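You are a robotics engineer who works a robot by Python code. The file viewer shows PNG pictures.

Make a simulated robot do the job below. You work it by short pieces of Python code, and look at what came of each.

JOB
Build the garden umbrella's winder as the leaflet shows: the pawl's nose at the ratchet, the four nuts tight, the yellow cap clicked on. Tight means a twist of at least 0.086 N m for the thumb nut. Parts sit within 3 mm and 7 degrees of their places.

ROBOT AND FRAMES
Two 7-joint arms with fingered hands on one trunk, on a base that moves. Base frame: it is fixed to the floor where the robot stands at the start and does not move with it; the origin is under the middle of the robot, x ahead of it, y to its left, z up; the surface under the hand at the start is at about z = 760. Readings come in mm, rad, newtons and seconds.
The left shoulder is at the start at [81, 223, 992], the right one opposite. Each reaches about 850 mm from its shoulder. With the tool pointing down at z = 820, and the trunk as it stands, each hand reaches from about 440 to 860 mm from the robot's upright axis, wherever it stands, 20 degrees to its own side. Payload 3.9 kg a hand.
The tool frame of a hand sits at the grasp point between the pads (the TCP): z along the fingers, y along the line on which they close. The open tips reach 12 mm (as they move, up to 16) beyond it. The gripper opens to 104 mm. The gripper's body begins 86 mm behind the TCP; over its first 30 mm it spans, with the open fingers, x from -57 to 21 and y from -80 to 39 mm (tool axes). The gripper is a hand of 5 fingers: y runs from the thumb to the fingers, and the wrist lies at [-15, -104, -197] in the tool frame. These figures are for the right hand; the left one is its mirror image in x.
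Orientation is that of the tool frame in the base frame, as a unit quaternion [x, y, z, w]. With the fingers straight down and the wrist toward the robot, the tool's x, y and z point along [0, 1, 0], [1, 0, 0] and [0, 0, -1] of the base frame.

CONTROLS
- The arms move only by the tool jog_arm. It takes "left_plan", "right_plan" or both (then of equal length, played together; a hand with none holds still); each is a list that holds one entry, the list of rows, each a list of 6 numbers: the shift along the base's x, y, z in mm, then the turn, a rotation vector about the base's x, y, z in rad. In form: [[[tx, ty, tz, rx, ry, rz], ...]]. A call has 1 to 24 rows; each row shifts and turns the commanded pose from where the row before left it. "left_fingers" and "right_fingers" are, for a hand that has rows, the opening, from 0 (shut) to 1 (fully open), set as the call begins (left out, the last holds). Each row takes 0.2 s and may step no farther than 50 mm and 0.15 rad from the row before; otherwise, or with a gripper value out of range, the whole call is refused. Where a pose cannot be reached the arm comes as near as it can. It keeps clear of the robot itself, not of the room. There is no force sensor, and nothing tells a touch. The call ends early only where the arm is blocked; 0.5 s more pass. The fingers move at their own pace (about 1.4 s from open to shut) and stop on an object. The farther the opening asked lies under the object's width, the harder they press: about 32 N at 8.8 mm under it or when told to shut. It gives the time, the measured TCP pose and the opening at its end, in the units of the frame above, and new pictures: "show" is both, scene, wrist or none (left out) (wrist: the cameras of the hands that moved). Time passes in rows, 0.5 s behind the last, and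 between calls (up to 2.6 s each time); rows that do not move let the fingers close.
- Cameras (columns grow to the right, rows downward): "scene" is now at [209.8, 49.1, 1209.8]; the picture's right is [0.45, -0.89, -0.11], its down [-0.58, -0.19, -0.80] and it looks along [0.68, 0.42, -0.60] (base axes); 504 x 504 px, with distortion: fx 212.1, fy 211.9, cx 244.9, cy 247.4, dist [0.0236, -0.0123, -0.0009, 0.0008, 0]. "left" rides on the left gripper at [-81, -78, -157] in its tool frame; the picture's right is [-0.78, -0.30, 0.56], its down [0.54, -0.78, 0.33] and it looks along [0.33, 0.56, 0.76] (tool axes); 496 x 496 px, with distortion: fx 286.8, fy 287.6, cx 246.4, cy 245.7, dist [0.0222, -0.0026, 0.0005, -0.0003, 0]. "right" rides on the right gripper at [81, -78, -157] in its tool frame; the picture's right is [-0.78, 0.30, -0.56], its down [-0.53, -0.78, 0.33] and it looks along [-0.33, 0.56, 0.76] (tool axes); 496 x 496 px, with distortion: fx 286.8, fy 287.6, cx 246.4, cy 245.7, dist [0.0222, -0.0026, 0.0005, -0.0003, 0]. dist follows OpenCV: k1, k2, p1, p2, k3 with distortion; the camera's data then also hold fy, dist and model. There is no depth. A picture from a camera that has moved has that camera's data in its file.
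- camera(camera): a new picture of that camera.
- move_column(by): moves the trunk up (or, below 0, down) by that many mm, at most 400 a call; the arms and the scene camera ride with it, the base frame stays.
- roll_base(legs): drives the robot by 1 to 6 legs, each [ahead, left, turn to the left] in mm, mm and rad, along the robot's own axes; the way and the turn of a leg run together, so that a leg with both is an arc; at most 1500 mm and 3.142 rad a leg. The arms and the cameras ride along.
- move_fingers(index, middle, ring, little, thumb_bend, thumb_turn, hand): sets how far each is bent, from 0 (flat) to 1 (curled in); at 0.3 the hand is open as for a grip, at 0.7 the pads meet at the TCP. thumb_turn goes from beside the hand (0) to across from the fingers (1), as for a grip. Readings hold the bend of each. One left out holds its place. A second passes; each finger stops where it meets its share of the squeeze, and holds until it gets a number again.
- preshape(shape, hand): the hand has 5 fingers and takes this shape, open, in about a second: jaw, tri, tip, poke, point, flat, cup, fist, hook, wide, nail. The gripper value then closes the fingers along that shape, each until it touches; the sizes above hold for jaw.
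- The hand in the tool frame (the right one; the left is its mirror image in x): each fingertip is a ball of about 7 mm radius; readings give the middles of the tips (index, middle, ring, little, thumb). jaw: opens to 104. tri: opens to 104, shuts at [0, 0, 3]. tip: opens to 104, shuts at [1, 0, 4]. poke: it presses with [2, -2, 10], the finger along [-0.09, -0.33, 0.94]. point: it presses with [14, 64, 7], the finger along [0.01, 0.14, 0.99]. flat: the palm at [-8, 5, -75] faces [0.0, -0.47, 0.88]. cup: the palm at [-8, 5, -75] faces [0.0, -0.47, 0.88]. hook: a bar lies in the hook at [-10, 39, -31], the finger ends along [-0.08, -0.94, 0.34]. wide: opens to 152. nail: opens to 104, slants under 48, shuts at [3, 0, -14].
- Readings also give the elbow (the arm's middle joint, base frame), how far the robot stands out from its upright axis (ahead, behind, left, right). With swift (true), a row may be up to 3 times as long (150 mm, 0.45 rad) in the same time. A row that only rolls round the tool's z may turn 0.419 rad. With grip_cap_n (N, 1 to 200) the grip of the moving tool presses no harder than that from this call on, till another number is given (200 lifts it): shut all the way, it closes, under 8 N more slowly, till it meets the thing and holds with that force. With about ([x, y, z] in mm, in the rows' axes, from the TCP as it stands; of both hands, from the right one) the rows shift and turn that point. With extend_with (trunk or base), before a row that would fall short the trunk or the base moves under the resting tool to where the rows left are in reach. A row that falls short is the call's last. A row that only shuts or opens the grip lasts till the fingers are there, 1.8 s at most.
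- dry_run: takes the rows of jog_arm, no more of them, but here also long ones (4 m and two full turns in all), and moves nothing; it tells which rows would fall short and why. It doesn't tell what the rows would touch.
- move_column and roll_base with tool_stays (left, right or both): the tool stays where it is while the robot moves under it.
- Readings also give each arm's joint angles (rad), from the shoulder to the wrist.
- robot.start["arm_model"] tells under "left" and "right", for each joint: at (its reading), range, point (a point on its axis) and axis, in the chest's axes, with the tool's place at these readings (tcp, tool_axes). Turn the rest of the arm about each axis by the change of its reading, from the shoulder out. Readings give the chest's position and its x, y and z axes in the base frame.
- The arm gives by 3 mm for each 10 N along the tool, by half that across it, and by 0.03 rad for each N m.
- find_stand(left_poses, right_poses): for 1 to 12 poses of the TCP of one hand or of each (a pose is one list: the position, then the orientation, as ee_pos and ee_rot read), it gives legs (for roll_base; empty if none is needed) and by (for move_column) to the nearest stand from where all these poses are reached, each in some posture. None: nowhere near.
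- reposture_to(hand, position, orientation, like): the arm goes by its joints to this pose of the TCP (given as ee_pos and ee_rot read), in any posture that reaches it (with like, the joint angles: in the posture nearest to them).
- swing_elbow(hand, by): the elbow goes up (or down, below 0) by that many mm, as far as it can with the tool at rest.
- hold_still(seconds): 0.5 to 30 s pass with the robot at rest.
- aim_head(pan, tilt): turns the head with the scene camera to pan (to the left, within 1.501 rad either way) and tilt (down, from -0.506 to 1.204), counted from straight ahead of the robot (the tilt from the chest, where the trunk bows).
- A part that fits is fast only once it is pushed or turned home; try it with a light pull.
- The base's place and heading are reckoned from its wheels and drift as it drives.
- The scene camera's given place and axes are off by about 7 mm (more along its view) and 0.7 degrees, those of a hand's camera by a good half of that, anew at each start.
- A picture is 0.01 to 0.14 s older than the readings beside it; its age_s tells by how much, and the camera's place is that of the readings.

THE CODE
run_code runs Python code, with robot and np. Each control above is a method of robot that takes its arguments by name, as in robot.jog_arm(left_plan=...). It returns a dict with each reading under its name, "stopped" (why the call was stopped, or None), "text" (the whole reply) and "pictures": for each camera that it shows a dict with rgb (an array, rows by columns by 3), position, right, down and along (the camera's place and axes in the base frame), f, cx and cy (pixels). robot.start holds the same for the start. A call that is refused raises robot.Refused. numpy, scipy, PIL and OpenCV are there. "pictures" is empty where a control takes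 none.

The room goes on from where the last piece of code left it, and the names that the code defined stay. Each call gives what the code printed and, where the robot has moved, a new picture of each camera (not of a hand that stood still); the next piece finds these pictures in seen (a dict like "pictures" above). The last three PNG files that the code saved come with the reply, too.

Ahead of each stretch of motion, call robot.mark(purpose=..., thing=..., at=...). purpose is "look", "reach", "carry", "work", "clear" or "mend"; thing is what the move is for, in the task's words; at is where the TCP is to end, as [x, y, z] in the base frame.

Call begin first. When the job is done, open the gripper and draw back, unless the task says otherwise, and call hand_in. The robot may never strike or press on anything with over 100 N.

Request:
begin()

```text
The code runs in /workdir/runs/start0.
t: 0.0
left_ee_pos: [368.5, 478.5, 1057.1]
left_ee_rot: [0.707, 0.707, -0.001, 0.0]
left_gripper_width: 103.5
left_shape: jaw
left_bend: [0.3, 0.3, 0.3, 0.3, 0.3, 0.97]
left_fingertips: [[-6.2, 57.9, 3.0], [10.9, 59.0, 4.1], [27.9, 59.6, -0.8], [43.1, 57.3, -18.8], [-0.2, -58.6, 2.3]]
left_joint angles: [0.452, 1.587, 0.757, 1.822, 1.665, -1.869, 0.272]
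left_elbow: [93.3, 550.5, 1013.0]
right_ee_pos: [503.3, 21.3, 998.4]
right_ee_rot: [0.708, 0.707, -0.001, 0.001]
right_gripper_width: 103.6
right_shape: jaw
right_bend: [0.3, 0.3, 0.3, 0.3, 0.3, 0.97]
right_fingertips: [[5.8, 58.1, 2.7], [-10.9, 58.6, 4.2], [-27.6, 59.3, 0.1], [-43.1, 56.8, -19.5], [-0.6, -59.0, 1.8]]
right_joint angles: [2.065, 0.216, -1.18, 1.731, -1.934, 1.906, -1.768]
right_elbow: [394.4, -274.7, 1077.6]
trunk travel left (down, up): [-125.0, 266.0]
robot x, y, heading: [0.4, -1.5, 0.004]
stands out: [580.0, 439.0, 611.0, 337.0]
chest position: [44.1, 3.5, 1000.9]
chest axes: [[0.9681, -0.0005, -0.2504], [0.0, 1.0, -0.0022], [0.2504, 0.0021, 0.9681]]
head pan, tilt: [0.483, 0.415]
at 0 s; pictures: scene, right, left
```

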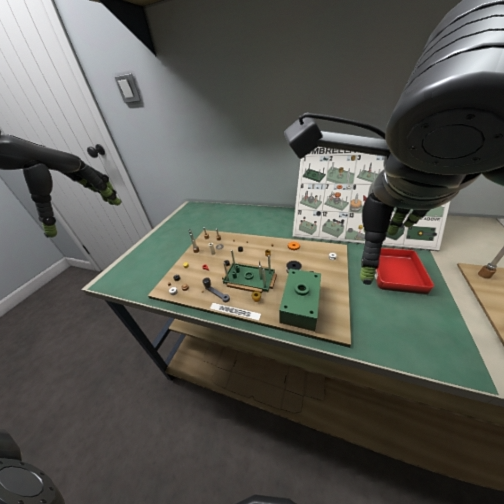

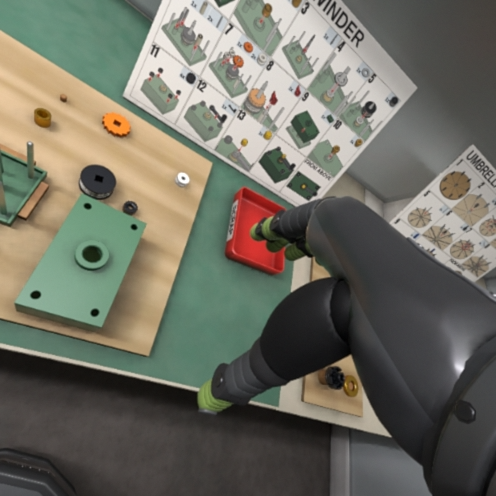

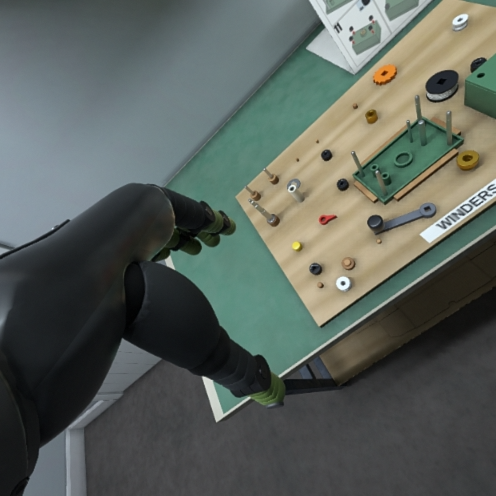

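```python
import cv2, json, os
from PIL import Image
print(robot.start.keys())
for k,v in robot.start['pictures'].items():
    print(k,{a:b for a,b in v.items() if a!='rgb'})
print(robot.start['arm_model'])
def crop(p,x0,y0,x1,y1,s,name):
    im=p['rgb'] if isinstance(p,dict) else p
    c=cv2.resize(im[y0:y1,x0:x1],None,fx=s,fy=s,interpolation=cv2.INTER_CUBIC)
    Image.fromarray(c).save(name)
P0=robot.start['pictures']
crop(P0['right'],110,0,430,220,4,'a.png')
crop(P0['left'],220,0,496,340,4,'b.png')
crop(P0['scene'],140,130,460,360,4,'c.png')
print(os.getcwd(), os.listdir('.'))
```

```text
dict_keys(['stopped', 'text', 't', 'left_ee_pos', 'left_ee_rot', 'left_gripper_width', 'left_shape', 'left_bend', 'left_fingertips', 'left_joint angles', 'left_elbow', 'right_ee_pos', 'right_ee_rot', 'right_gripper_width', 'right_shape', 'right_bend', 'right_fingertips', 'right_joint angles', 'right_elbow', 'trunk travel left (down, up)', 'robot x, y, heading', 'stands out', 'chest position', 'chest axes', 'head pan, tilt', 'pictures', 'arm_model'])
scene {'position': array([ 209.8,   49.1, 1209.8]), 'right': array([ 0.45  , -0.8857, -0.1145]), 'down': array([-0.5756, -0.1896, -0.7954]), 'along': array([ 0.6828,  0.4238, -0.5951]), 'f': 212.1, 'cx': 244.9, 'cy': 247.4, 'fy': 211.9, 'dist': array([ 0.0236, -0.0123, -0.0009,  0.0008,  0.    ]), 'model': 'radial', 'age_s': 0.029}
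right {'position': array([ 424. ,  102.4, 1155.6]), 'right': array([ 0.2961, -0.7761,  0.5568]), 'down': array([-0.7776, -0.5344, -0.3312]), 'along': array([ 0.5546, -0.3349, -0.7617]), 'f': 286.8, 'cx': 246.4, 'cy': 245.7, 'fy': 287.6, 'dist': array([ 0.0222, -0.0026,  0.0005, -0.0003,  0.    ]), 'model': 'radial', 'age_s': 0.022}
left {'position': array([ 292. ,  398.1, 1214.1]), 'right': array([-0.2977, -0.7766, -0.5553]), 'down': array([-0.7769,  0.5351, -0.3317]), 'along': array([ 0.5548,  0.3327, -0.7626]), 'f': 286.8, 'cx': 246.4, 'cy': 245.7, 'fy': 287.6, 'dist': array([ 0.0222, -0.0026,  0.0005, -0.0003,  0.    ]), 'model': 'radial', 'age_s': 0.04}
{'left': {'at': [0.45239, 1.58633, 0.75695, 1.8216, 1.66435, -1.86855, 0.27245], 'range': [[-1.15192, 2.96706], [-0.40143, 2.56563], [-2.56563, 2.56563], [0.03491, 2.51327], [-2.86234, 2.86234], [-2.00713, 2.00713], [-3.00197, 3.00197]], 'point': [[38.1, 151.4, 0.6], [38.1, 220.9, 0.8], [37.3, 319.1, 2.4], [42.7, 548.2, 24.8], [77.5, 542.3, 117.1], [147.9, 488.8, 302.7], [191.0, 488.9, 268.5]], 'axis': [[0.0005, -1.0, -0.0021], [0.8987, -0.0004, 0.4387], [0.0074, -0.9998, -0.0161], [0.936, 0.0126, -0.3518], [-0.3428, 0.2602, -0.9026], [-0.1673, -0.9624, -0.2139], [-0.7831, -0.0021, 0.6219]], 'slides': [False, False, False, False, False, False, False], 'tcp': [298.6, 474.4, 138.0], 'tool_axes': [[-0.0001, 1.0, 0.0033], [0.9679, -0.0007, 0.2512], [0.2512, 0.0032, -0.9679]]}, 'right': {'at': [2.06438, 0.2166, -1.18002, 1.73084, -1.93417, 1.9059, -1.76749], 'range': [[-1.15192, 2.96706], [-0.40143, 2.56563], [-2.56563, 2.56563], [0.03491, 2.51327], [-2.86234, 2.86234], [-2.00713, 2.00713], [-3.00197, 3.00197]], 'point': [[38.3, -155.7, 0.0], [38.3, -225.2, -0.2], [122.8, -246.4, 45.4], [319.7, -277.8, 160.4], [322.7, -189.6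, 205.0], [293.2, 0.5, 277.4], [336.3, 0.7, 243.2]], 'axis': [[0.0005, -1.0, -0.0021], [0.4753, 0.0021, -0.8798], [0.8593, -0.2155, 0.4638], [-0.5113, -0.3739, 0.7738], [-0.1435, 0.9249, 0.3521], [-0.6102, 0.1974, -0.7673], [0.783, 0.0026, -0.622]], 'slides': [False, False, False, False, False, False, False], 'tcp': [443.8, 16.2, 112.7], 'tool_axes': [[-0.0008, 1.0, 0.0032], [0.968, 0.0, 0.251], [0.251, 0.0033, -0.968]]}}
/workdir/runs/start0 ['now.json', '.link', '.new', 'a.png', '.mark', 'c.png', '.shown', 'printed.txt', 'pics', 'b.png']
at 0 s; pictures: a.png, b.png, c.png
```

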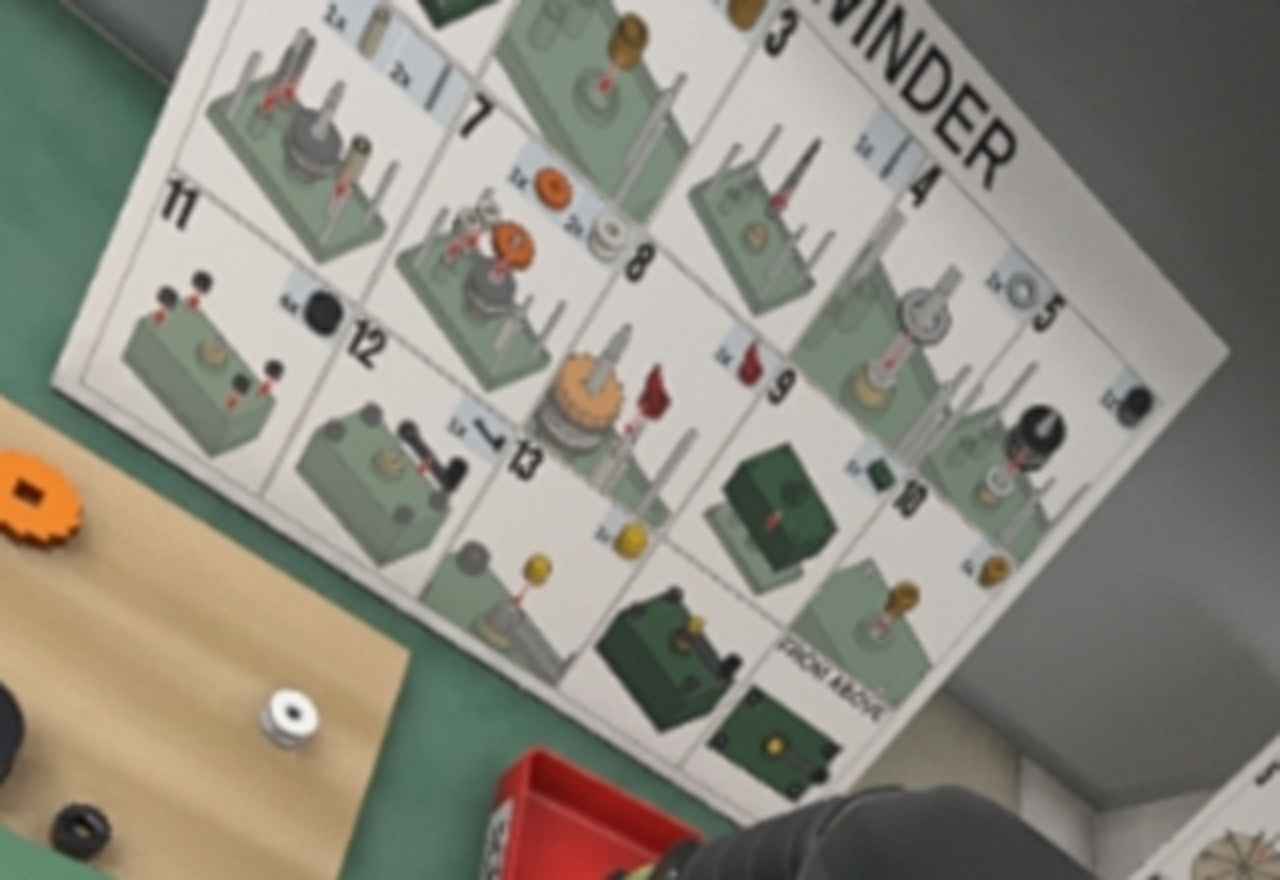

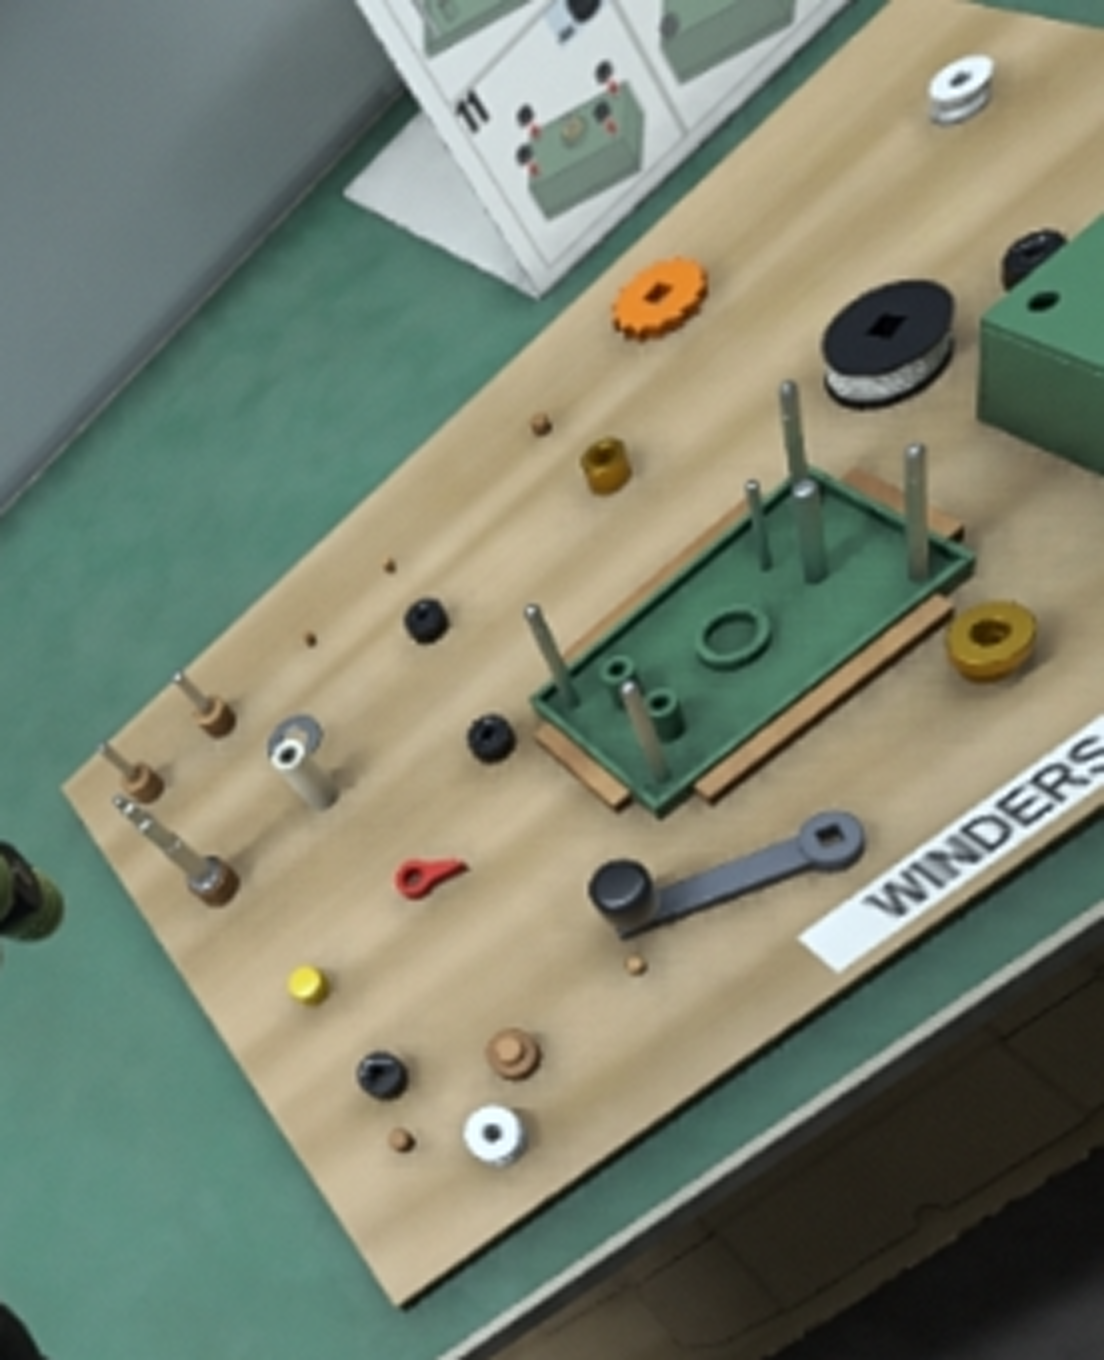

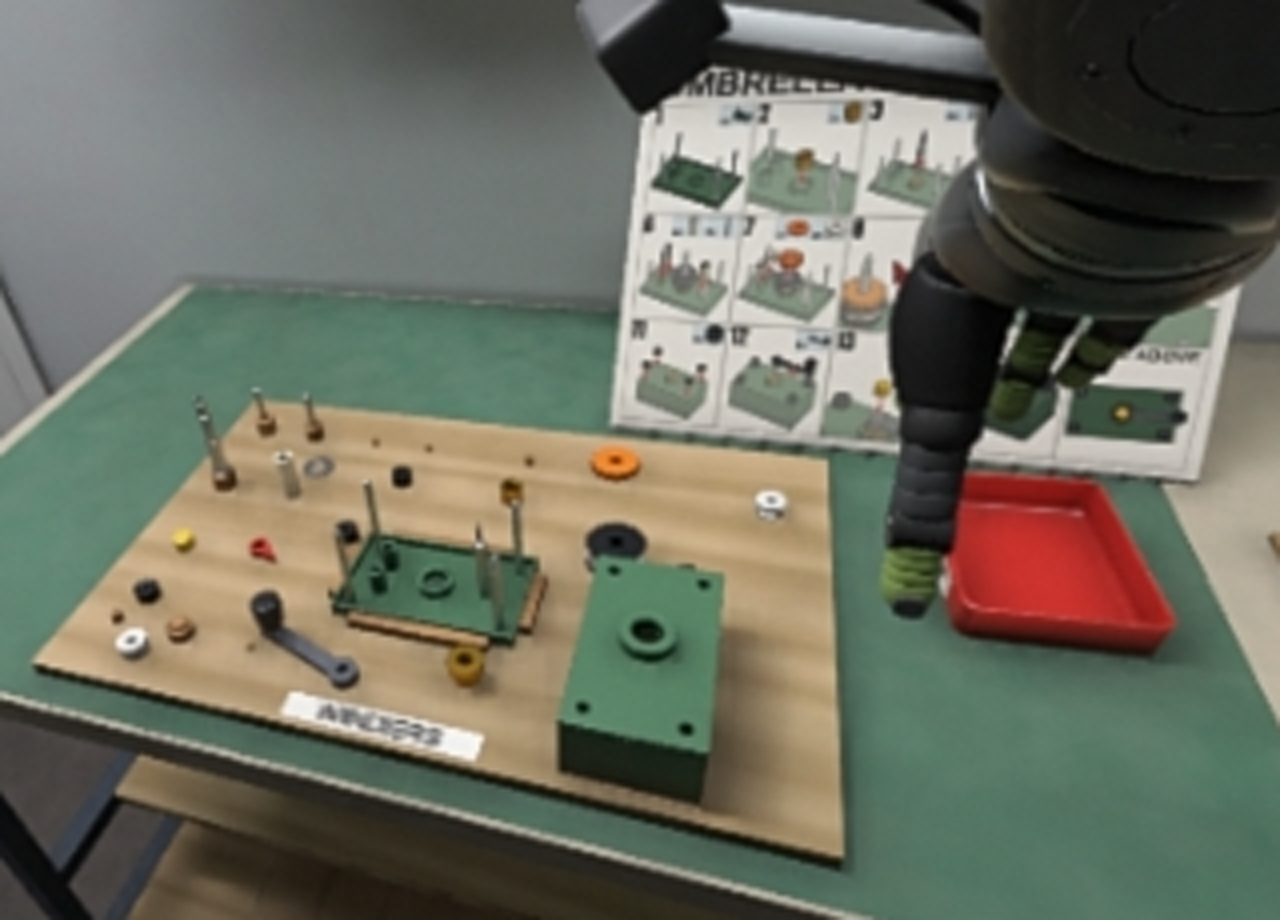

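```python
import time
from scipy.spatial.transform import Rotation as Rot
from scipy.optimize import least_squares
def Rc(p): 
    M=np.array([p['right'],p['down'],p['along']],float)
    u,s,vt=np.linalg.svd(M); return u@vt
def proj(p,X):
    X=np.atleast_2d(np.asarray(X,float)); q=(X-p['position'])@Rc(p).T
    x=q[:,0]/q[:,2]; y=q[:,1]/q[:,2]; k1,k2,p1,p2,k3=p['dist']; r2=x*x+y*y
    d=1+k1*r2+k2*r2**2+k3*r2**3
    xd=x*d+2*p1*x*y+p2*(r2+2*x*x); yd=y*d+p1*(r2+2*y*y)+2*p2*x*y
    return np.stack([p['f']*xd+p['cx'],p['fy']*yd+p['cy']],1)
def ray(p,uv):
    K=np.array([[p['f'],0,p['cx']],[0,p['fy'],p['cy']],[0,0,1]])
    n=cv2.undistortPoints(np.array(uv,float).reshape(-1,1,2),K,np.array(p['dist'])).reshape(-1,2)
    d=np.c_[n,np.ones(len(n))]@Rc(p); return d/np.linalg.norm(d,axis=1)[:,None]
def onz(p,uv,z):
    d=ray(p,uv); t=(z-p['position'][2])/d[:,2]; return p['position']+d*t[:,None]
def tri(obs):
    A=np.zeros((3,3)); b=np.zeros(3)
    for p,uv in obs:
        d=ray(p,uv)[0]; M=np.eye(3)-np.outer(d,d); A+=M; b+=M@p['position']
    X=np.linalg.solve(A,b)
    return X,[np.round(proj(p,X)[0]-uv,1) for p,uv in obs]
def plane_view(p,o,ex,ey,w,h,s):
    u,v=np.meshgrid(np.arange(int(w*s))/s,np.arange(int(h*s))/s)
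    X=np.array(o)+u.reshape(-1,1)*np.array(ex)+v.reshape(-1,1)*np.array(ey)
    uv=proj(p,X).astype(np.float32)
    return cv2.remap(p['rgb'],uv[:,0].reshape(u.shape),uv[:,1].reshape(u.shape),cv2.INTER_CUBIC)
S,Lc,Rr=P0['scene'],P0['left'],P0['right']
def cs(x,y): return (140+(x+.5)/4-.5,130+(y+.5)/4-.5)
def cl(x,y): return (220+(x+.5)/4-.5,(y+.5)/4-.5)
def cr(x,y): return (110+(x+.5)/4-.5,(y+.5)/4-.5)
print('ratchet',tri([(S,cs(616,461)),(Lc,cl(659,293)),(Rr,cr(29,492))]))
print('pulley',tri([(S,cs(771,500)),(Lc,cl(961,79)),(Rr,cr(293,712))]))
print('board BL',tri([(S,cs(257,401)),(Lc,cl(63,790))]))
print('board FL',tri([(S,cs(35,664)),(Lc,cl(402,1304))]))
print('board BR',tri([(S,cs(828,459)),(Rr,cr(410,652))]))
print('board FR',tri([(S,cs(843,858)),(Rr,(150,355))]))
print('leaf BL',tri([(S,cs(611,424)),(Lc,cl(539,295)),(Rr,cr(52,383))]))
print('leaf TR ray', ray(Rr,cr(1230,350)))
print('leaf 11',tri([(S,cs(639,332)),(Lc,cl(473,110)),(Rr,cr(180,205))]))
print('leaf cap',tri([(S,cs(1122,413)),(Rr,cr(775,745))]))
print('leaf 7',tri([(S,cs(747,228)),(Rr,cr(478,113))]))
print('leaf 3',tri([(S,cs(877,112)),(Rr,cr(780,35))]))
```

```text
ratchet (array([757.61484375, 207.33675957, 776.95008746]), [array([-1.3,  2.2]), array([ 0.5, -2.6]), array([ 1.9, -2.6])])
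pulley (array([743.46098479,  85.1909178 , 779.21380251]), [array([-1.2,  2.3]), array([ 0.9, -3.2]), array([ 1.3, -2.2])])
board BL (array([756.12957895, 575.10700135, 769.09122338]), [array([-0.9,  1.8]), array([-1.5, -3.3])])
board FL (array([414.10226491, 521.6413682 , 773.06525087]), [array([-1.7,  1.5]), array([-1. , -3.7])])
board BR (array([788.77175712,  55.50892141, 798.97840896]), [array([-1.5,  0.4]), array([2.5, 0.4])])
board FR (array([479.66329063,   7.28219433, 785.91624791]), [array([ 0.3, -0. ]), array([-0.4, -0. ])])
leaf BL (array([827.45878036, 233.33971626, 761.59320252]), [array([-1.4,  2.4]), array([ 0.4, -2.7]), array([ 2.2, -2.7])])
leaf TR ray [[ 0.89920354 -0.39021271 -0.19790662]]
leaf 11 (array([871.85466033, 222.56988002, 834.86446131]), [array([-1.3,  1.9]), array([ 0.1, -2. ]), array([ 2.5, -1.9])])
leaf cap (array([ 894.04805959, -128.64773005,  806.55238849]), [array([-1.4,  1. ]), array([ 2.1, -0.5])])
leaf 7 (array([863.88279786, 142.58250654, 943.05423617]), [array([-1.4,  0.6]), array([3. , 0.7])])
leaf 3 (array([1026.10479324,   73.81855625,  977.77128372]), [array([-1.1,  1.8]), array([ 3.3, -2.4])])
at 0 s; pictures: none, as the robot has not moved
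```

```python
# leaflet plane: guess
BL=np.array([827.5,233.3,762]); 
def onplane(p,uv,o,n):
    d=ray(p,uv); t=((o-p['position'])@n)/(d@n); return p['position']+d*t[:,None]
ex=np.array([0.075,-1,0]); ex/=np.linalg.norm(ex)
for tilt in (0.15,0.26,0.35,0.45,0.55):
    up=np.array([np.sin(tilt),0.075*np.sin(tilt),np.cos(tilt)]); n=np.cross(ex,up)
    print(tilt,onplane(Rr,[cr(1230,350),cr(208,0),cr(760,830)],BL,n).round())
tilt=0.4
up=np.array([np.sin(tilt),0.075*np.sin(tilt),np.cos(tilt)])
im=plane_view(Rr,BL+up*320-ex*20,ex,-up,460,340,3.2); Image.fromarray(im).save('a.png')
im=plane_view(Lc,[820,620,770],[0,-1,0],[-1,0,0],660,450,2.2); Image.fromarray(im).save('b.png')
im=plane_view(Rr,[820,620,770],[0,-1,0],[-1,0,0],660,450,2.2); Image.fromarray(im).save('c.png')
```

```text
0.15 [[ 897. -103. 1052.]
 [ 850.  232.  911.]
 [ 859. -146.  781.]]
0.26 [[ 929. -117. 1044.]
 [ 865.  236.  903.]
 [ 861. -147.  780.]]
0.35 [[ 956. -129. 1038.]
 [ 876.  240.  896.]
 [ 862. -148.  779.]]
0.45 [[ 987. -142. 1032.]
 [ 889.  243.  889.]
 [ 864. -148.  777.]]
0.55 [[1019. -156. 1025.]
 [ 901.  247.  882.]
 [ 865. -149.  776.]]
at 0 s; pictures: a.png, b.png, c.png
```

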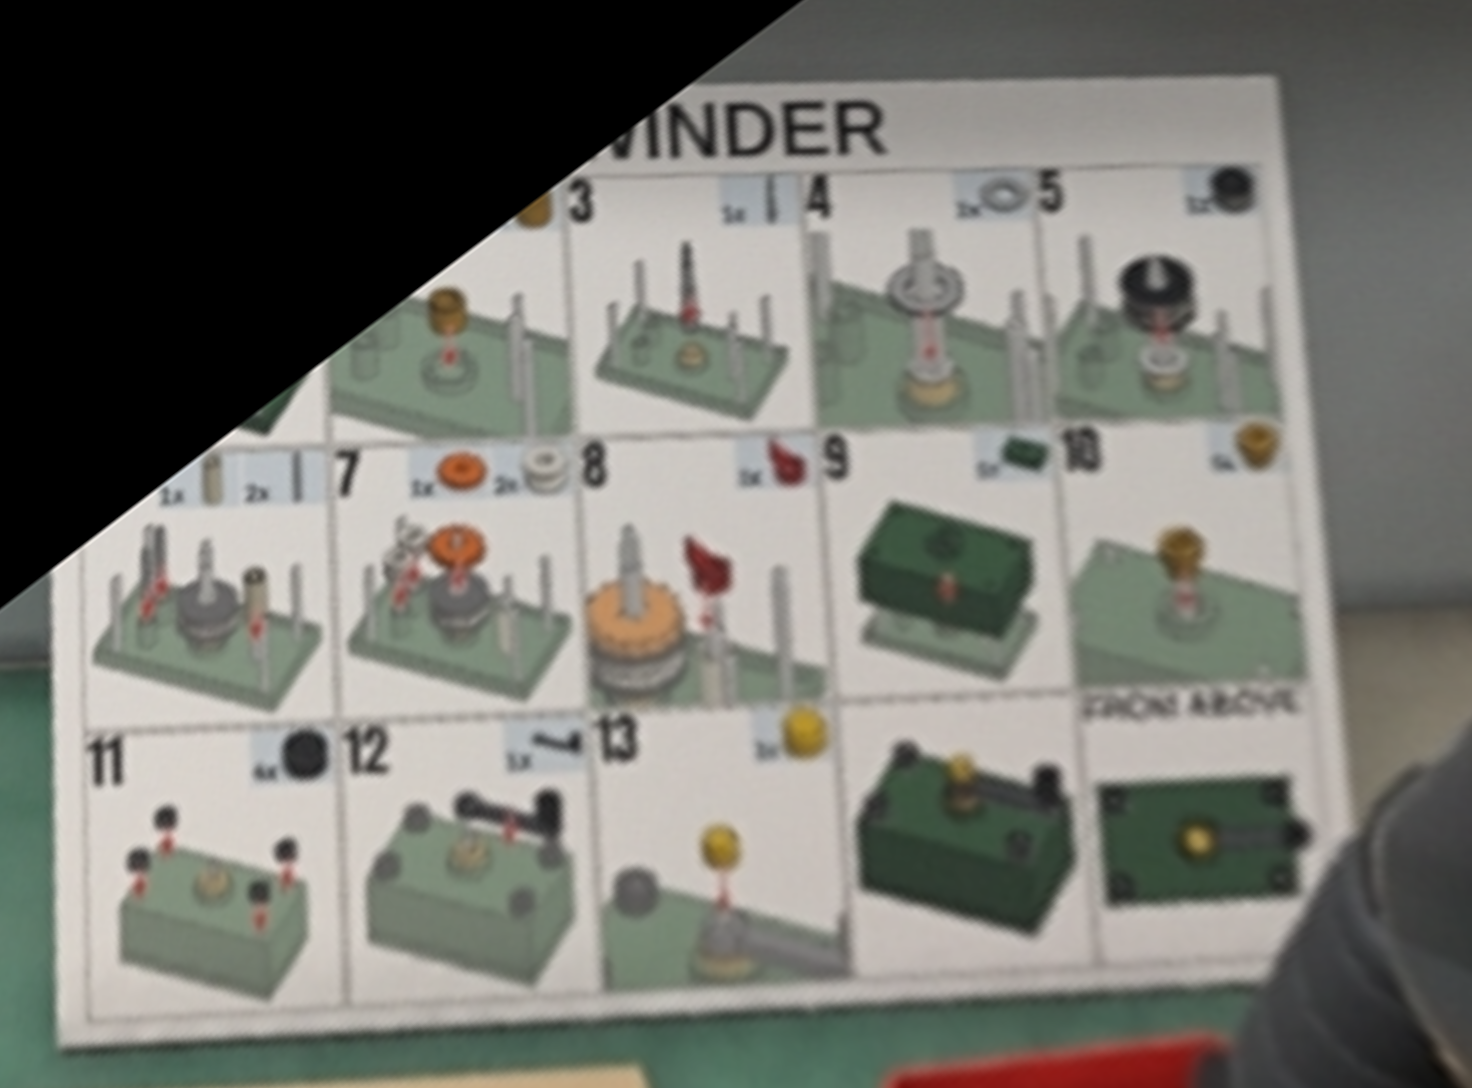

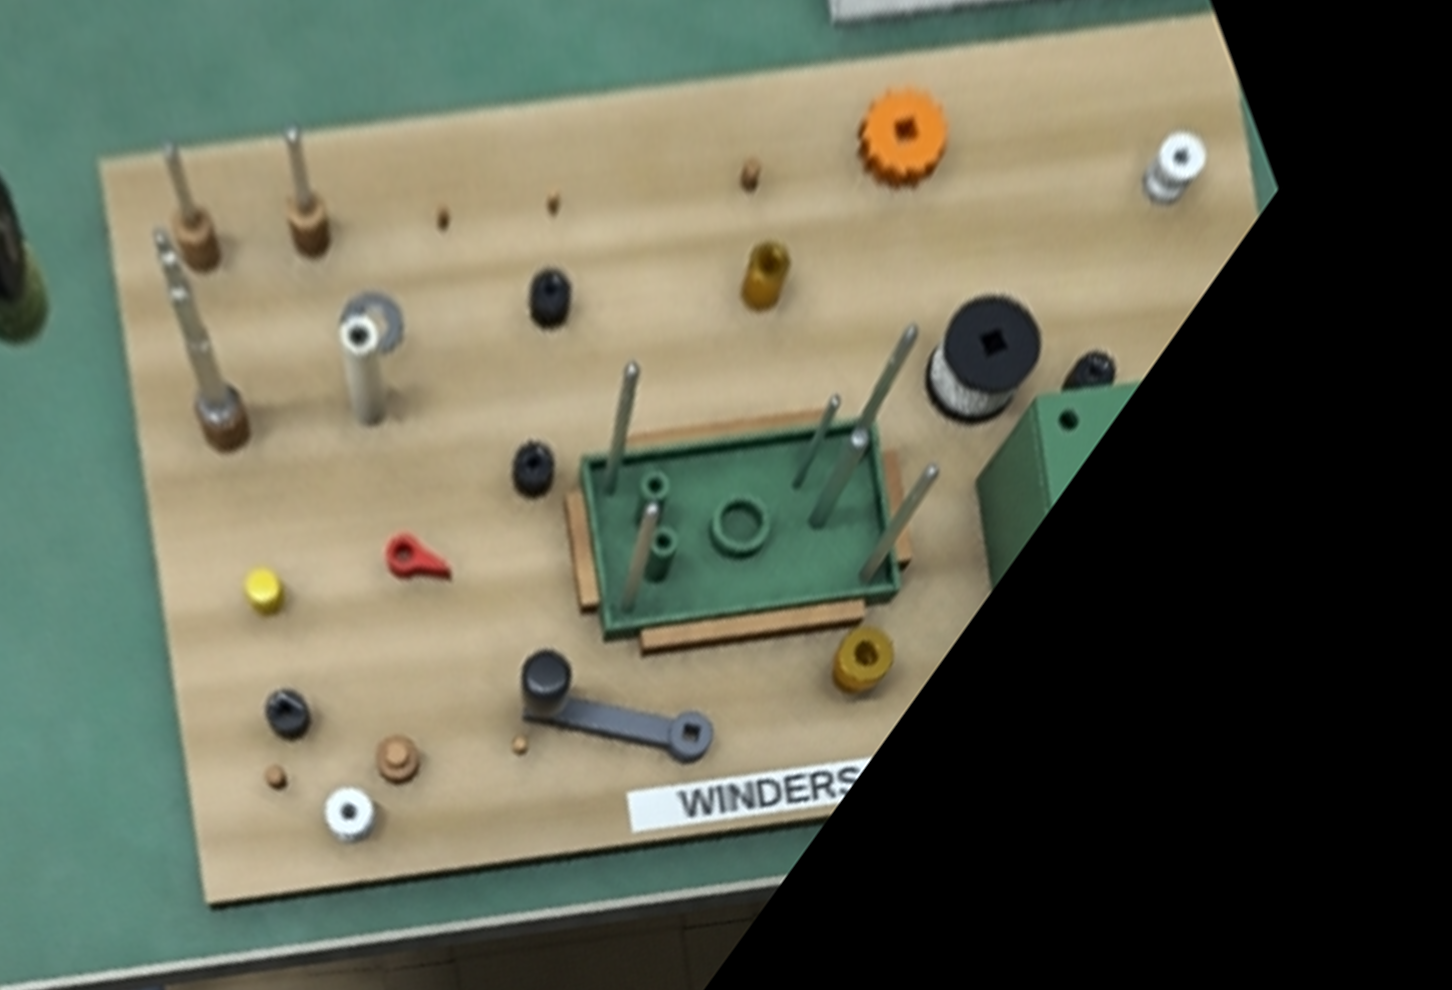

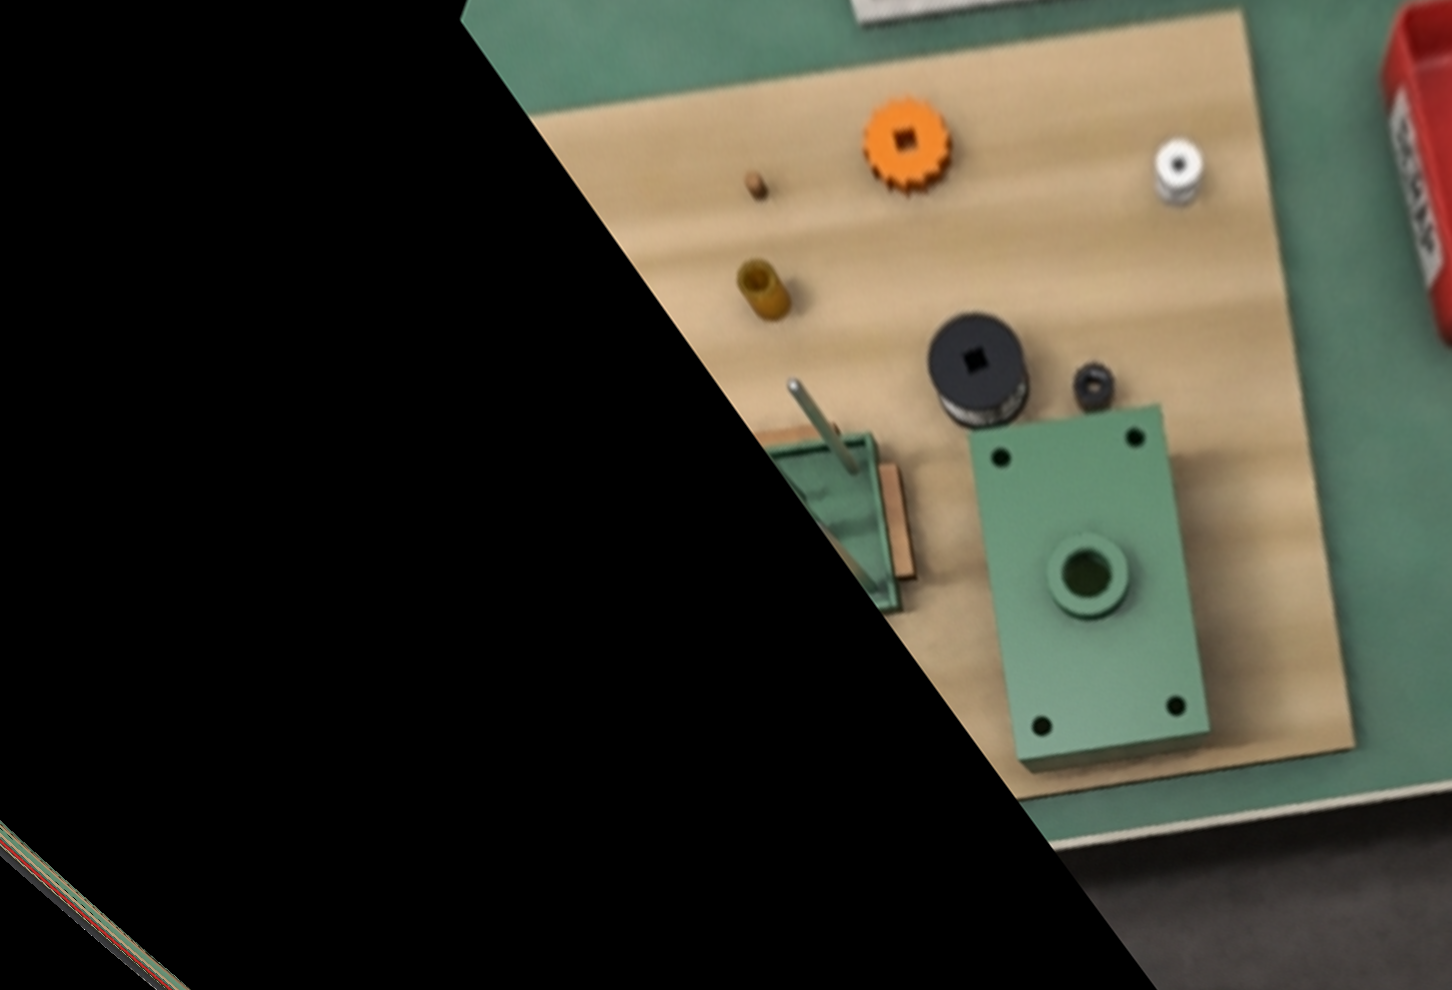

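```python
AM=robot.start['arm_model']
def fk(h,q,full=False):
    m=AM[h]; R=np.eye(3); t=np.zeros(3); pts=[]
    for i in range(7):
        a=np.array(m['axis'][i]); a=a/np.linalg.norm(a); p=np.array(m['point'][i])
        pts.append(R@p+t)
        Ri=Rot.from_rotvec(a*(q[i]-m['at'][i])).as_matrix()
        t=R@(p-Ri@p)+t; R=R@Ri
    T=R@np.array(m['tcp'])+t; A=R@np.array(m['tool_axes']).T
    return (T,A,np.array(pts)) if full else (T,A)
def Rdown(psi):
    c,s=np.cos(psi),np.sin(psi)
    return np.array([[-s,c,0],[c,s,0],[0,0,-1.]]).T   # columns: tool x,y,z
def ik(h,pos,R,q0,cp,cA):
    pc=cA@(np.array(pos)-cp); Rc_=cA@R
    lo,hi=np.array(AM[h]['range']).T
    def f(q):
        T,A=fk(h,q); return np.r_[T-pc,200*Rot.from_matrix(A@Rc_.T).as_rotvec(),0.3*(q-q0)]
    r=least_squares(f,np.clip(q0,lo+0.06,hi-0.06),bounds=(lo+0.05,hi-0.05),max_nfev=60)
    return r.x,np.linalg.norm(r.fun[:6])
cp=np.array(robot.start['chest position']); cA=np.array(robot.start['chest axes'])
for h in ('left','right'):
    T,A=fk(h,robot.start[h+'_joint angles']); print(cA.T@T+cp)
q0=np.array(robot.start['left_joint angles'])
for dz in (0,120):
  for pos in ([610,0,830],[560,0,830],[740,240,800],[470,190,790]):
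    out=[]
    for sgn in (1,-1):
        q=q0.copy()
        for psi in np.arange(0,181,15)*sgn:
            q,e=ik('left',pos,Rdown(np.radians(psi)),q,cp+[0,0,dz],cA)
            if e>1: break
            el=cA.T@fk('left',q,True)[2][3]+cp+[0,0,dz]
            out.append((int(psi),int(el[2])))
    print(dz,pos,sorted(out))
```

```text
[ 367.57177752  477.87377507 1058.66538295]
[501.73881317  19.93944553 999.04190356]
0 [610, 0, 830] []
0 [560, 0, 830] []
0 [740, 240, 800] [(-60, 980), (-45, 937), (-30, 925), (-15, 921), (0, 922), (0, 922), (15, 923), (30, 926), (45, 933), (60, 945), (75, 969)]
0 [470, 190, 790] [(-180, 992), (-165, 956), (-150, 916), (-135, 875), (-120, 840), (-105, 834), (-90, 830), (-75, 828), (-60, 827), (-45, 827), (-30, 824), (-15, 819), (0, 813), (0, 813), (15, 858), (30, 935), (45, 991), (60, 1026), (75, 1046), (90, 1057), (105, 1167)]
120 [610, 0, 830] [(-120, 1022), (-105, 991), (-90, 971), (-75, 958), (-60, 949), (-45, 942), (-30, 936), (-15, 931), (0, 928), (0, 928), (15, 928), (30, 932), (45, 954), (60, 1016), (75, 1045), (90, 1059)]
120 [560, 0, 830] [(-165, 1053), (-150, 1016), (-135, 991), (-120, 969), (-105, 950), (-90, 935), (-75, 924), (-60, 914), (-45, 906), (-30, 898), (-15, 892), (0, 889), (0, 889), (15, 889), (30, 870)]
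120 [740, 240, 800] [(-45, 993), (-30, 967), (-15, 954), (0, 947), (0, 947), (15, 945), (30, 949), (45, 960), (60, 984)]
120 [470, 190, 790] [(-180, 1008), (-165, 980), (-150, 958), (-135, 953), (-120, 949), (-105, 947), (-90, 947), (-75, 950), (-60, 952), (-45, 950), (-30, 939), (-15, 921), (0, 901), (0, 901), (15, 882), (30, 877), (45, 979), (60, 1029), (75, 1053), (90, 1064)]
at 0 s; pictures: none, as the robot has not moved
```

```python
def rotv(a,th):
    K=np.array([[0,-a[2],a[1]],[a[2],0,-a[0]],[-a[1],a[0],0]]); return np.eye(3)+np.sin(th)*K+(1-np.cos(th))*K@K
AX={h:np.array(AM[h]['axis'])/np.linalg.norm(AM[h]['axis'],axis=1)[:,None] for h in AM}
PT={h:np.array(AM[h]['point']) for h in AM}
def fkj(h,q):
    m=AM[h]; R=np.eye(3); t=np.zeros(3); pts=[];ax=[]
    for i in range(7):
        a=AX[h][i]; p=PT[h][i]; pts.append(R@p+t); ax.append(R@a)
        Ri=rotv(a,q[i]-m['at'][i]); t=R@(p-Ri@p)+t; R=R@Ri
    T=R@np.array(m['tcp'])+t; A=R@np.array(m['tool_axes']).T
    pts=np.array(pts); ax=np.array(ax)
    return T,A,pts,np.r_[np.cross(ax,T-pts).T,200*ax.T]
def ik(h,pos,R,q0,cp,cA,it=80):
    pc=cA@(np.array(pos)-cp); Rc_=cA@R
    lo,hi=np.array(AM[h]['range']).T; lo=lo+0.05; hi=hi-0.05; q=np.clip(np.array(q0,float),lo,hi)
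    for k in range(it):
        T,A,pts,J=fkj(h,q); e=np.r_[pc-T,200*Rot.from_matrix(Rc_@A.T).as_rotvec()]
        n=np.linalg.norm(e)
        if n<0.2: break
        if n>60: e=e*60/n
        w=np.ones(7)
        for _ in range(3):
            Jw=J*w; dq=w*(Jw.T@np.linalg.solve(Jw@Jw.T+25*np.eye(6),e))
            bad=((q+dq<lo)|(q+dq>hi))&(w>0)
            if not bad.any(): break
            w[bad]=0
        q=np.clip(q+dq,lo,hi)
    return q,n
def yawrange(h,pos,cp,cA,q0):
    out=[]
    for sgn in (1,-1):
        q=q0.copy()
        for psi in np.arange(0,181,15)*sgn:
            q,e=ik(h,pos,Rdown(np.radians(psi)),q,cp,cA)
            if e>1: break
            el=cA.T@fkj(h,q)[2][3]+cp
            out.append((int(psi),int(el[2])))
    out=sorted(out)
    return (out[0],out[-1],min(o[1] for o in out)) if out else None
for dz in (0,80,160,240):
  print(dz,[yawrange('left',pos,cp+[0,0,dz],cA,q0) for pos in ([630,-55,840],[570,-55,840],[600,0,800],[600,55,840],[750,230,800],[470,160,790])])
```

```text
0 [None, None, None, None, None, ((-135, 1061), (30, 1090), 1061)]
80 [None, None, None, None, None, ((-120, 1130), (15, 1146), 1106)]
160 [None, None, None, None, None, ((-180, 1021), (90, 1077), 889)]
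240 [None, None, None, None, None, ((-180, 1082), (90, 928), 917)]
at 0 s; pictures: none, as the robot has not moved
```

```python
rng=np.random.default_rng(0)
def ikmulti(h,pos,R,cp,cA,n=12):
    lo,hi=np.array(AM[h]['range']).T; sols=[]
    for k in range(n):
        q,e=ik(h,pos,R,lo+(hi-lo)*rng.random(7),cp,cA)
        if e<1: sols.append(q)
    return sols
for psi in (0,-45,-90):
    s=ikmulti('left',[600,0,830],Rdown(np.radians(psi)),cp+[0,0,100],cA,20)
    print(psi)
    for q in s: print(q.round(2),(cA.T@fkj('left',q)[2][3]+cp+[0,0,100]).round())
print(np.linalg.det(Rdown(0)),Rdown(0), np.linalg.det(np.array(AM['left']['tool_axes'])))
q,e=ik('left',[600,0,830],Rdown(0),q0,cp+[0,0,100],cA); print(q,e)
```

```text
0
[ 1.3   0.21 -1.08  1.6  -2.69  1.61 -2.09] [367. 274. 938.]
[ 1.44  0.26 -1.27  1.6  -2.55  1.53 -1.95] [382. 291. 978.]
[ 2.02  0.21 -2.04  1.6  -2.09  1.07 -1.52] [ 400.  276. 1148.]
[ 0.85 -0.34 -0.32  1.6   2.8   1.65 -2.85] [269. 109. 849.]
[ 2.16  0.13 -2.23  1.6   1.16 -0.92  1.71] [ 394.  251. 1188.]
[ 1.38  0.24 -1.2   1.6   0.54 -1.56  1.14] [376. 285. 961.]
[ 0.85 -0.34 -0.32  1.6  -0.34 -1.65  0.29] [269. 109. 849.]
[ 2.33 -0.04 -2.49  1.6   1.31 -0.68  1.83] [ 375.  199. 1236.]
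[ 1.88  0.27 -1.85  1.6  -2.19  1.2  -1.61] [ 402.  292. 1106.]
-45
[ 1.32  0.35 -1.04  1.54 -2.2   1.23 -2.93] [361. 319. 950.]
[ 0.99 -0.02 -0.42  1.54 -2.66  1.58  2.94] [315. 208. 862.]
[ 0.95 -0.14 -0.29  1.54 -2.8   1.63  2.82] [303. 173. 856.]
[ 0.99 -0.02 -0.43  1.54 -2.66  1.58  2.95] [315. 210. 862.]
[ 2.27  0.15 -2.49  1.54  1.84 -0.22  0.47] [ 382.  261. 1218.]
[ 1.73  0.44 -1.64  1.54  1.23 -0.86  0.43] [ 385.  345. 1061.]
[ 2.18  0.25 -2.33  1.54  1.63 -0.36  0.55] [ 387.  290. 1192.]
-90
[ 1.81  0.32 -1.78  1.15  2.18 -0.94 -0.97] [ 398.  309. 1085.]
[ 1.45  0.27 -1.08  1.15 -1.59  1.31  2.29] [383. 294. 983.]
[ 1.15 -0.12 -0.22  1.15  0.74 -1.79 -1.06] [348. 180. 906.]
[ 1.47  0.28 -1.13  1.15 -1.54  1.28  2.29] [385. 298. 991.]
[ 1.23  0.07 -0.57  1.15  1.1  -1.61 -0.92] [363. 238. 924.]
1.0 [[-0.  1.  0.]
 [ 1.  0.  0.]
 [ 0.  0. -1.]] 0.999942663927
[-0.77739664  2.39295534  0.81238182  2.09126876  0.84819422 -0.58160599
  1.7433966 ] 158.533606298867
at 0 s; pictures: none, as the robot has not moved
```

```python
qg=np.array([1.5,0.35,-1.3,1.55,1.0,-1.2,0.6])
def yawrange(h,pos,cp,cA,q0,sg=1):
    out=[]
    for sgn in (1,-1):
        q=q0.copy()
        for psi in -45+np.arange(0,181,7.5)*sgn:
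            q,e=ik(h,pos,Rdown(np.radians(psi*sg)),q,cp,cA)
            if e>1: break
            el=cA.T@fkj(h,q)[2][3]+cp
            out.append((int(psi),int(el[2])))
    out=sorted(out)
    return (out[0][0],out[-1][0],min(o[1] for o in out)) if out else None
for dz in (0,80,160):
  print(dz,[yawrange('left',pos,cp+[0,0,dz],cA,qg) for pos in ([630,-55,840],[570,-55,840],[600,0,800],[600,55,840],[750,230,800],[470,160,790])])
  print(dz,[yawrange('right',np.array(pos)*[1,-1,1],cp+[0,0,dz],cA,qg,-1) for pos in ([630,-55,840],[570,-55,840],[600,0,800],[600,55,840],[750,230,800],[470,160,790])])
print(robot.start['text'])
print(open('now.json').read()[:600]); print(os.listdir('pics'))
```

```text
0 [(-105, 60, 955), (-142, 75, 945), (-135, 97, 929), (-142, 112, 945), (-52, 67, 956), (-225, 90, 917)]
0 [(-112, 60, 955), (-142, 82, 945), (-135, 97, 929), (-142, 112, 945), (-52, 67, 956), (-225, 90, 918)]
80 [(-112, 60, 996), (-142, 82, 983), (-135, 97, 956), (-150, 120, 982), (-52, 67, 1001), (-225, 82, 933)]
80 [(-112, 60, 996), (-142, 82, 983), (-135, 97, 956), (-150, 127, 982), (-52, 67, 1001), (-225, 82, 934)]
160 [(-105, 60, 1030), (-135, 75, 1005), (-127, 90, 984), (-142, 120, 1003), (-45, 60, 1049), (-225, 90, 943)]
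160 [(-105, 60, 1029), (-135, 82, 1004), (-127, 90, 983), (-142, 120, 1003), (-45, -45, 1071), (-225, 90, 944)]
t: 0.0
left_ee_pos: [368.5, 478.5, 1057.1]
left_ee_rot: [0.707, 0.707, -0.001, 0.0]
left_gripper_width: 103.5
left_shape: jaw
left_bend: [0.3, 0.3, 0.3, 0.3, 0.3, 0.97]
left_fingertips: [[-6.2, 57.9, 3.0], [10.9, 59.0, 4.1], [27.9, 59.6, -0.8], [43.1, 57.3, -18.8], [-0.2, -58.6, 2.3]]
left_joint angles: [0.452, 1.587, 0.757, 1.822, 1.665, -1.869, 0.272]
left_elbow: [93.3, 550.5, 1013.0]
right_ee_pos: [503.3, 21.3, 998.4]
right_ee_rot: [0.708, 0.707, -0.001, 0.001]
right_gripper_width: 103.6
right_shape: jaw
right_bend: [0.3, 0.3, 0.3, 0.3, 0.3, 0.97]
right_fingertips: [[5.8, 58.1, 2.7], [-10.9, 58.6, 4.2], [-27.6, 59.3, 0.1], [-43.1, 56.8, -19.5], [-0.6, -59.0, 1.8]]
right_joint angles: [2.065, 0.216, -1.18, 1.731, -1.934, 1.906, -1.768]
right_elbow: [394.4, -274.7, 1077.6]
trunk travel left (down, up): [-125.0, 266.0]
robot x, y, heading: [0.4, -1.5, 0.004]
stands out: [580.0, 439.0, 611.0, 337.0]
chest position: [44.1, 3.5, 1000.9]
chest axes: [[0.9681, -0.0005, -0.2504], [0.0, 1.0, -0.0022], [0.2504, 0.0021, 0.9681]]
head pan, tilt: [0.483, 0.415]
{"scene": "pics/001_scene", "right": "pics/001_right", "left": "pics/001_left"}
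['001_scene.png', '001_right.png', '000_scene.png', '000_left.json', '001_right.json', '000_left.png', '000_scene.json', '000_right.png', '001_left.png', '001_left.json', '001_scene.json', '000_right.json']
at 0 s; pictures: none, as the robot has not moved
```

```python
DB=[]
def rec(r,tag=''):
    global LAST
    LAST=r
    for k,p in (r.get('pictures') or {}).items():
        p=dict(p); p['cam']=k; p['tag']=tag; p['id']=len(DB)
        p['read']={a:b for a,b in r.items() if a not in('pictures','text','arm_model')}
        DB.append(p); print('pic',p['id'],k,tag)
    return r
rec(robot.start,'start')
robot.mark(purpose='reach',thing='the winder base on the board',at=[497,293,998])
r=rec(robot.roll_base(legs=[[16,202,0.14]]),'stand')
print(r['text'])
robot.mark(purpose='look',thing='the board with the parts',at=[497,293,998])
r=rec(robot.aim_head(pan=0.0,tilt=0.55),'head')
r=rec(robot.camera(camera='right'),'stand'); print(r.keys())
r=rec(robot.camera(camera='left'),'stand')
print(r['text'])
```

```text
pic 0 scene start
pic 1 right start
pic 2 left start
pic 3 scene stand
t: 2.4
left_ee_pos: [300.2, 726.7, 1056.8]
left_ee_rot: [0.657, 0.754, -0.002, 0.001]
left_gripper_width: 103.5
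left_shape: jaw
left_bend: [0.3, 0.3, 0.3, 0.3, 0.3, 0.97]
left_fingertips: [[-6.2, 57.9, 3.0], [10.9, 59.0, 4.1], [27.9, 59.6, -0.8], [43.1, 57.3, -18.8], [-0.2, -58.6, 2.3]]
left_joint angles: [0.452, 1.587, 0.757, 1.82, 1.665, -1.869, 0.272]
left_elbow: [13.8, 757.1, 1015.3]
right_ee_pos: [495.9, 289.3, 998.4]
right_ee_rot: [0.655, 0.755, -0.001, 0.0]
right_gripper_width: 103.6
right_shape: jaw
right_bend: [0.3, 0.3, 0.3, 0.3, 0.3, 0.97]
right_fingertips: [[5.8, 58.1, 2.7], [-10.9, 58.6, 4.2], [-27.6, 59.3, 0.1], [-43.1, 56.8, -19.5], [-0.6, -59.0, 1.8]]
right_joint angles: [2.065, 0.216, -1.18, 1.731, -1.934, 1.908, -1.768]
right_elbow: [431.8, -16.1, 1078.4]
trunk travel left (down, up): [-125.0, 266.0]
robot x, y, heading: [2.3, 199.8, 0.143]
stands out: [579.0, 439.0, 611.0, 337.0]
chest position: [45.0, 208.6, 1002.2]
chest axes: [[0.9588, 0.1342, -0.2504], [-0.1391, 0.9903, -0.0019], [0.2477, 0.0366, 0.9682]]
head pan, tilt: [0.483, 0.415]
pic 4 scene head
pic 5 right stand
dict_keys(['stopped', 'text', 'taken', 'pictures'])
pic 6 left stand
taken
at 4 s; pictures: scene, right, left
```

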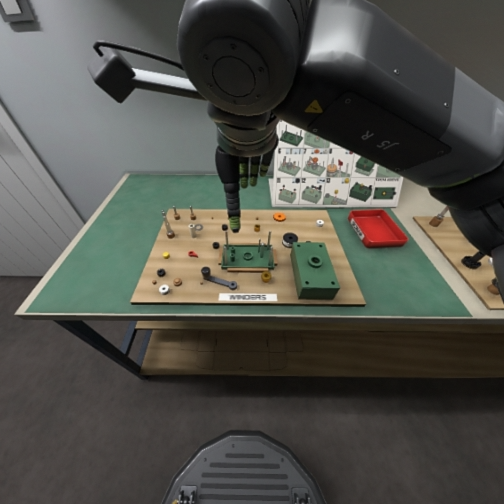

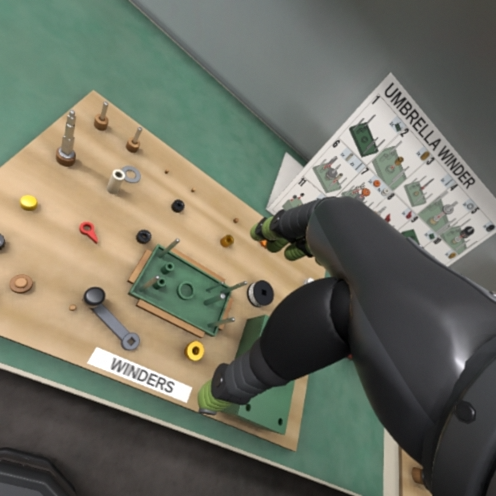

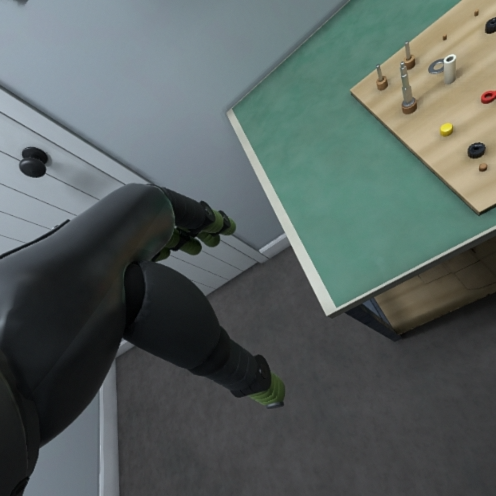

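```python
for i in (5,6): DB[i]['read']=DB[4]['read']
def vcam(p,X,width,N=700):
    # upright virtual camera at p's place, aimed at X, 'width' mm across at X
    a=np.array(X,float)-p['position']; d=np.linalg.norm(a); a/=d
    r=np.cross(a,[0,0,1]); r/=np.linalg.norm(r); dn=np.cross(a,r)
    f=N*d/width
    v=dict(position=np.array(p['position']),right=r,down=dn,along=a,f=f,fy=f,cx=(N-1)/2,cy=(N-1)/2,dist=np.zeros(5))
    u,w=np.meshgrid(np.arange(N),np.arange(N))
    D=a+((u.reshape(-1,1)-v['cx'])/f)*r+((w.reshape(-1,1)-v['cy'])/f)*dn
    uv=proj(p,p['position']+D*100).astype(np.float32)
    v['rgb']=cv2.remap(p['rgb'],uv[:,0].reshape(N,N),uv[:,1].reshape(N,N),cv2.INTER_LANCZOS4)
    return v
def save(ims,name,cols=None,gamma=1.0):
    ims=[i['rgb'] if isinstance(i,dict) else i for i in (ims if isinstance(ims,list) else [ims])]
    cols=cols or len(ims)
    while len(ims)%cols: ims.append(np.zeros_like(ims[0]))
    im=np.vstack([np.hstack(ims[i:i+cols]) for i in range(0,len(ims),cols)])
    if gamma!=1: im=(255*(im/255.)**gamma).astype(np.uint8)
    Image.fromarray(im).save(name)
p=DB[5]
save([vcam(p,[590,284,790],190,800),vcam(DB[2],[590,284,790],190,800)],'a.png',gamma=0.8)
save([vcam(p,[660,490,800],190,800),vcam(DB[6],[660,490,800],190,800)],'b.png',gamma=0.8)
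save([vcam(p,[900,120,940],330,1000)],'c.png')
```

```text
at 4 s; pictures: a.png, b.png, c.png
```

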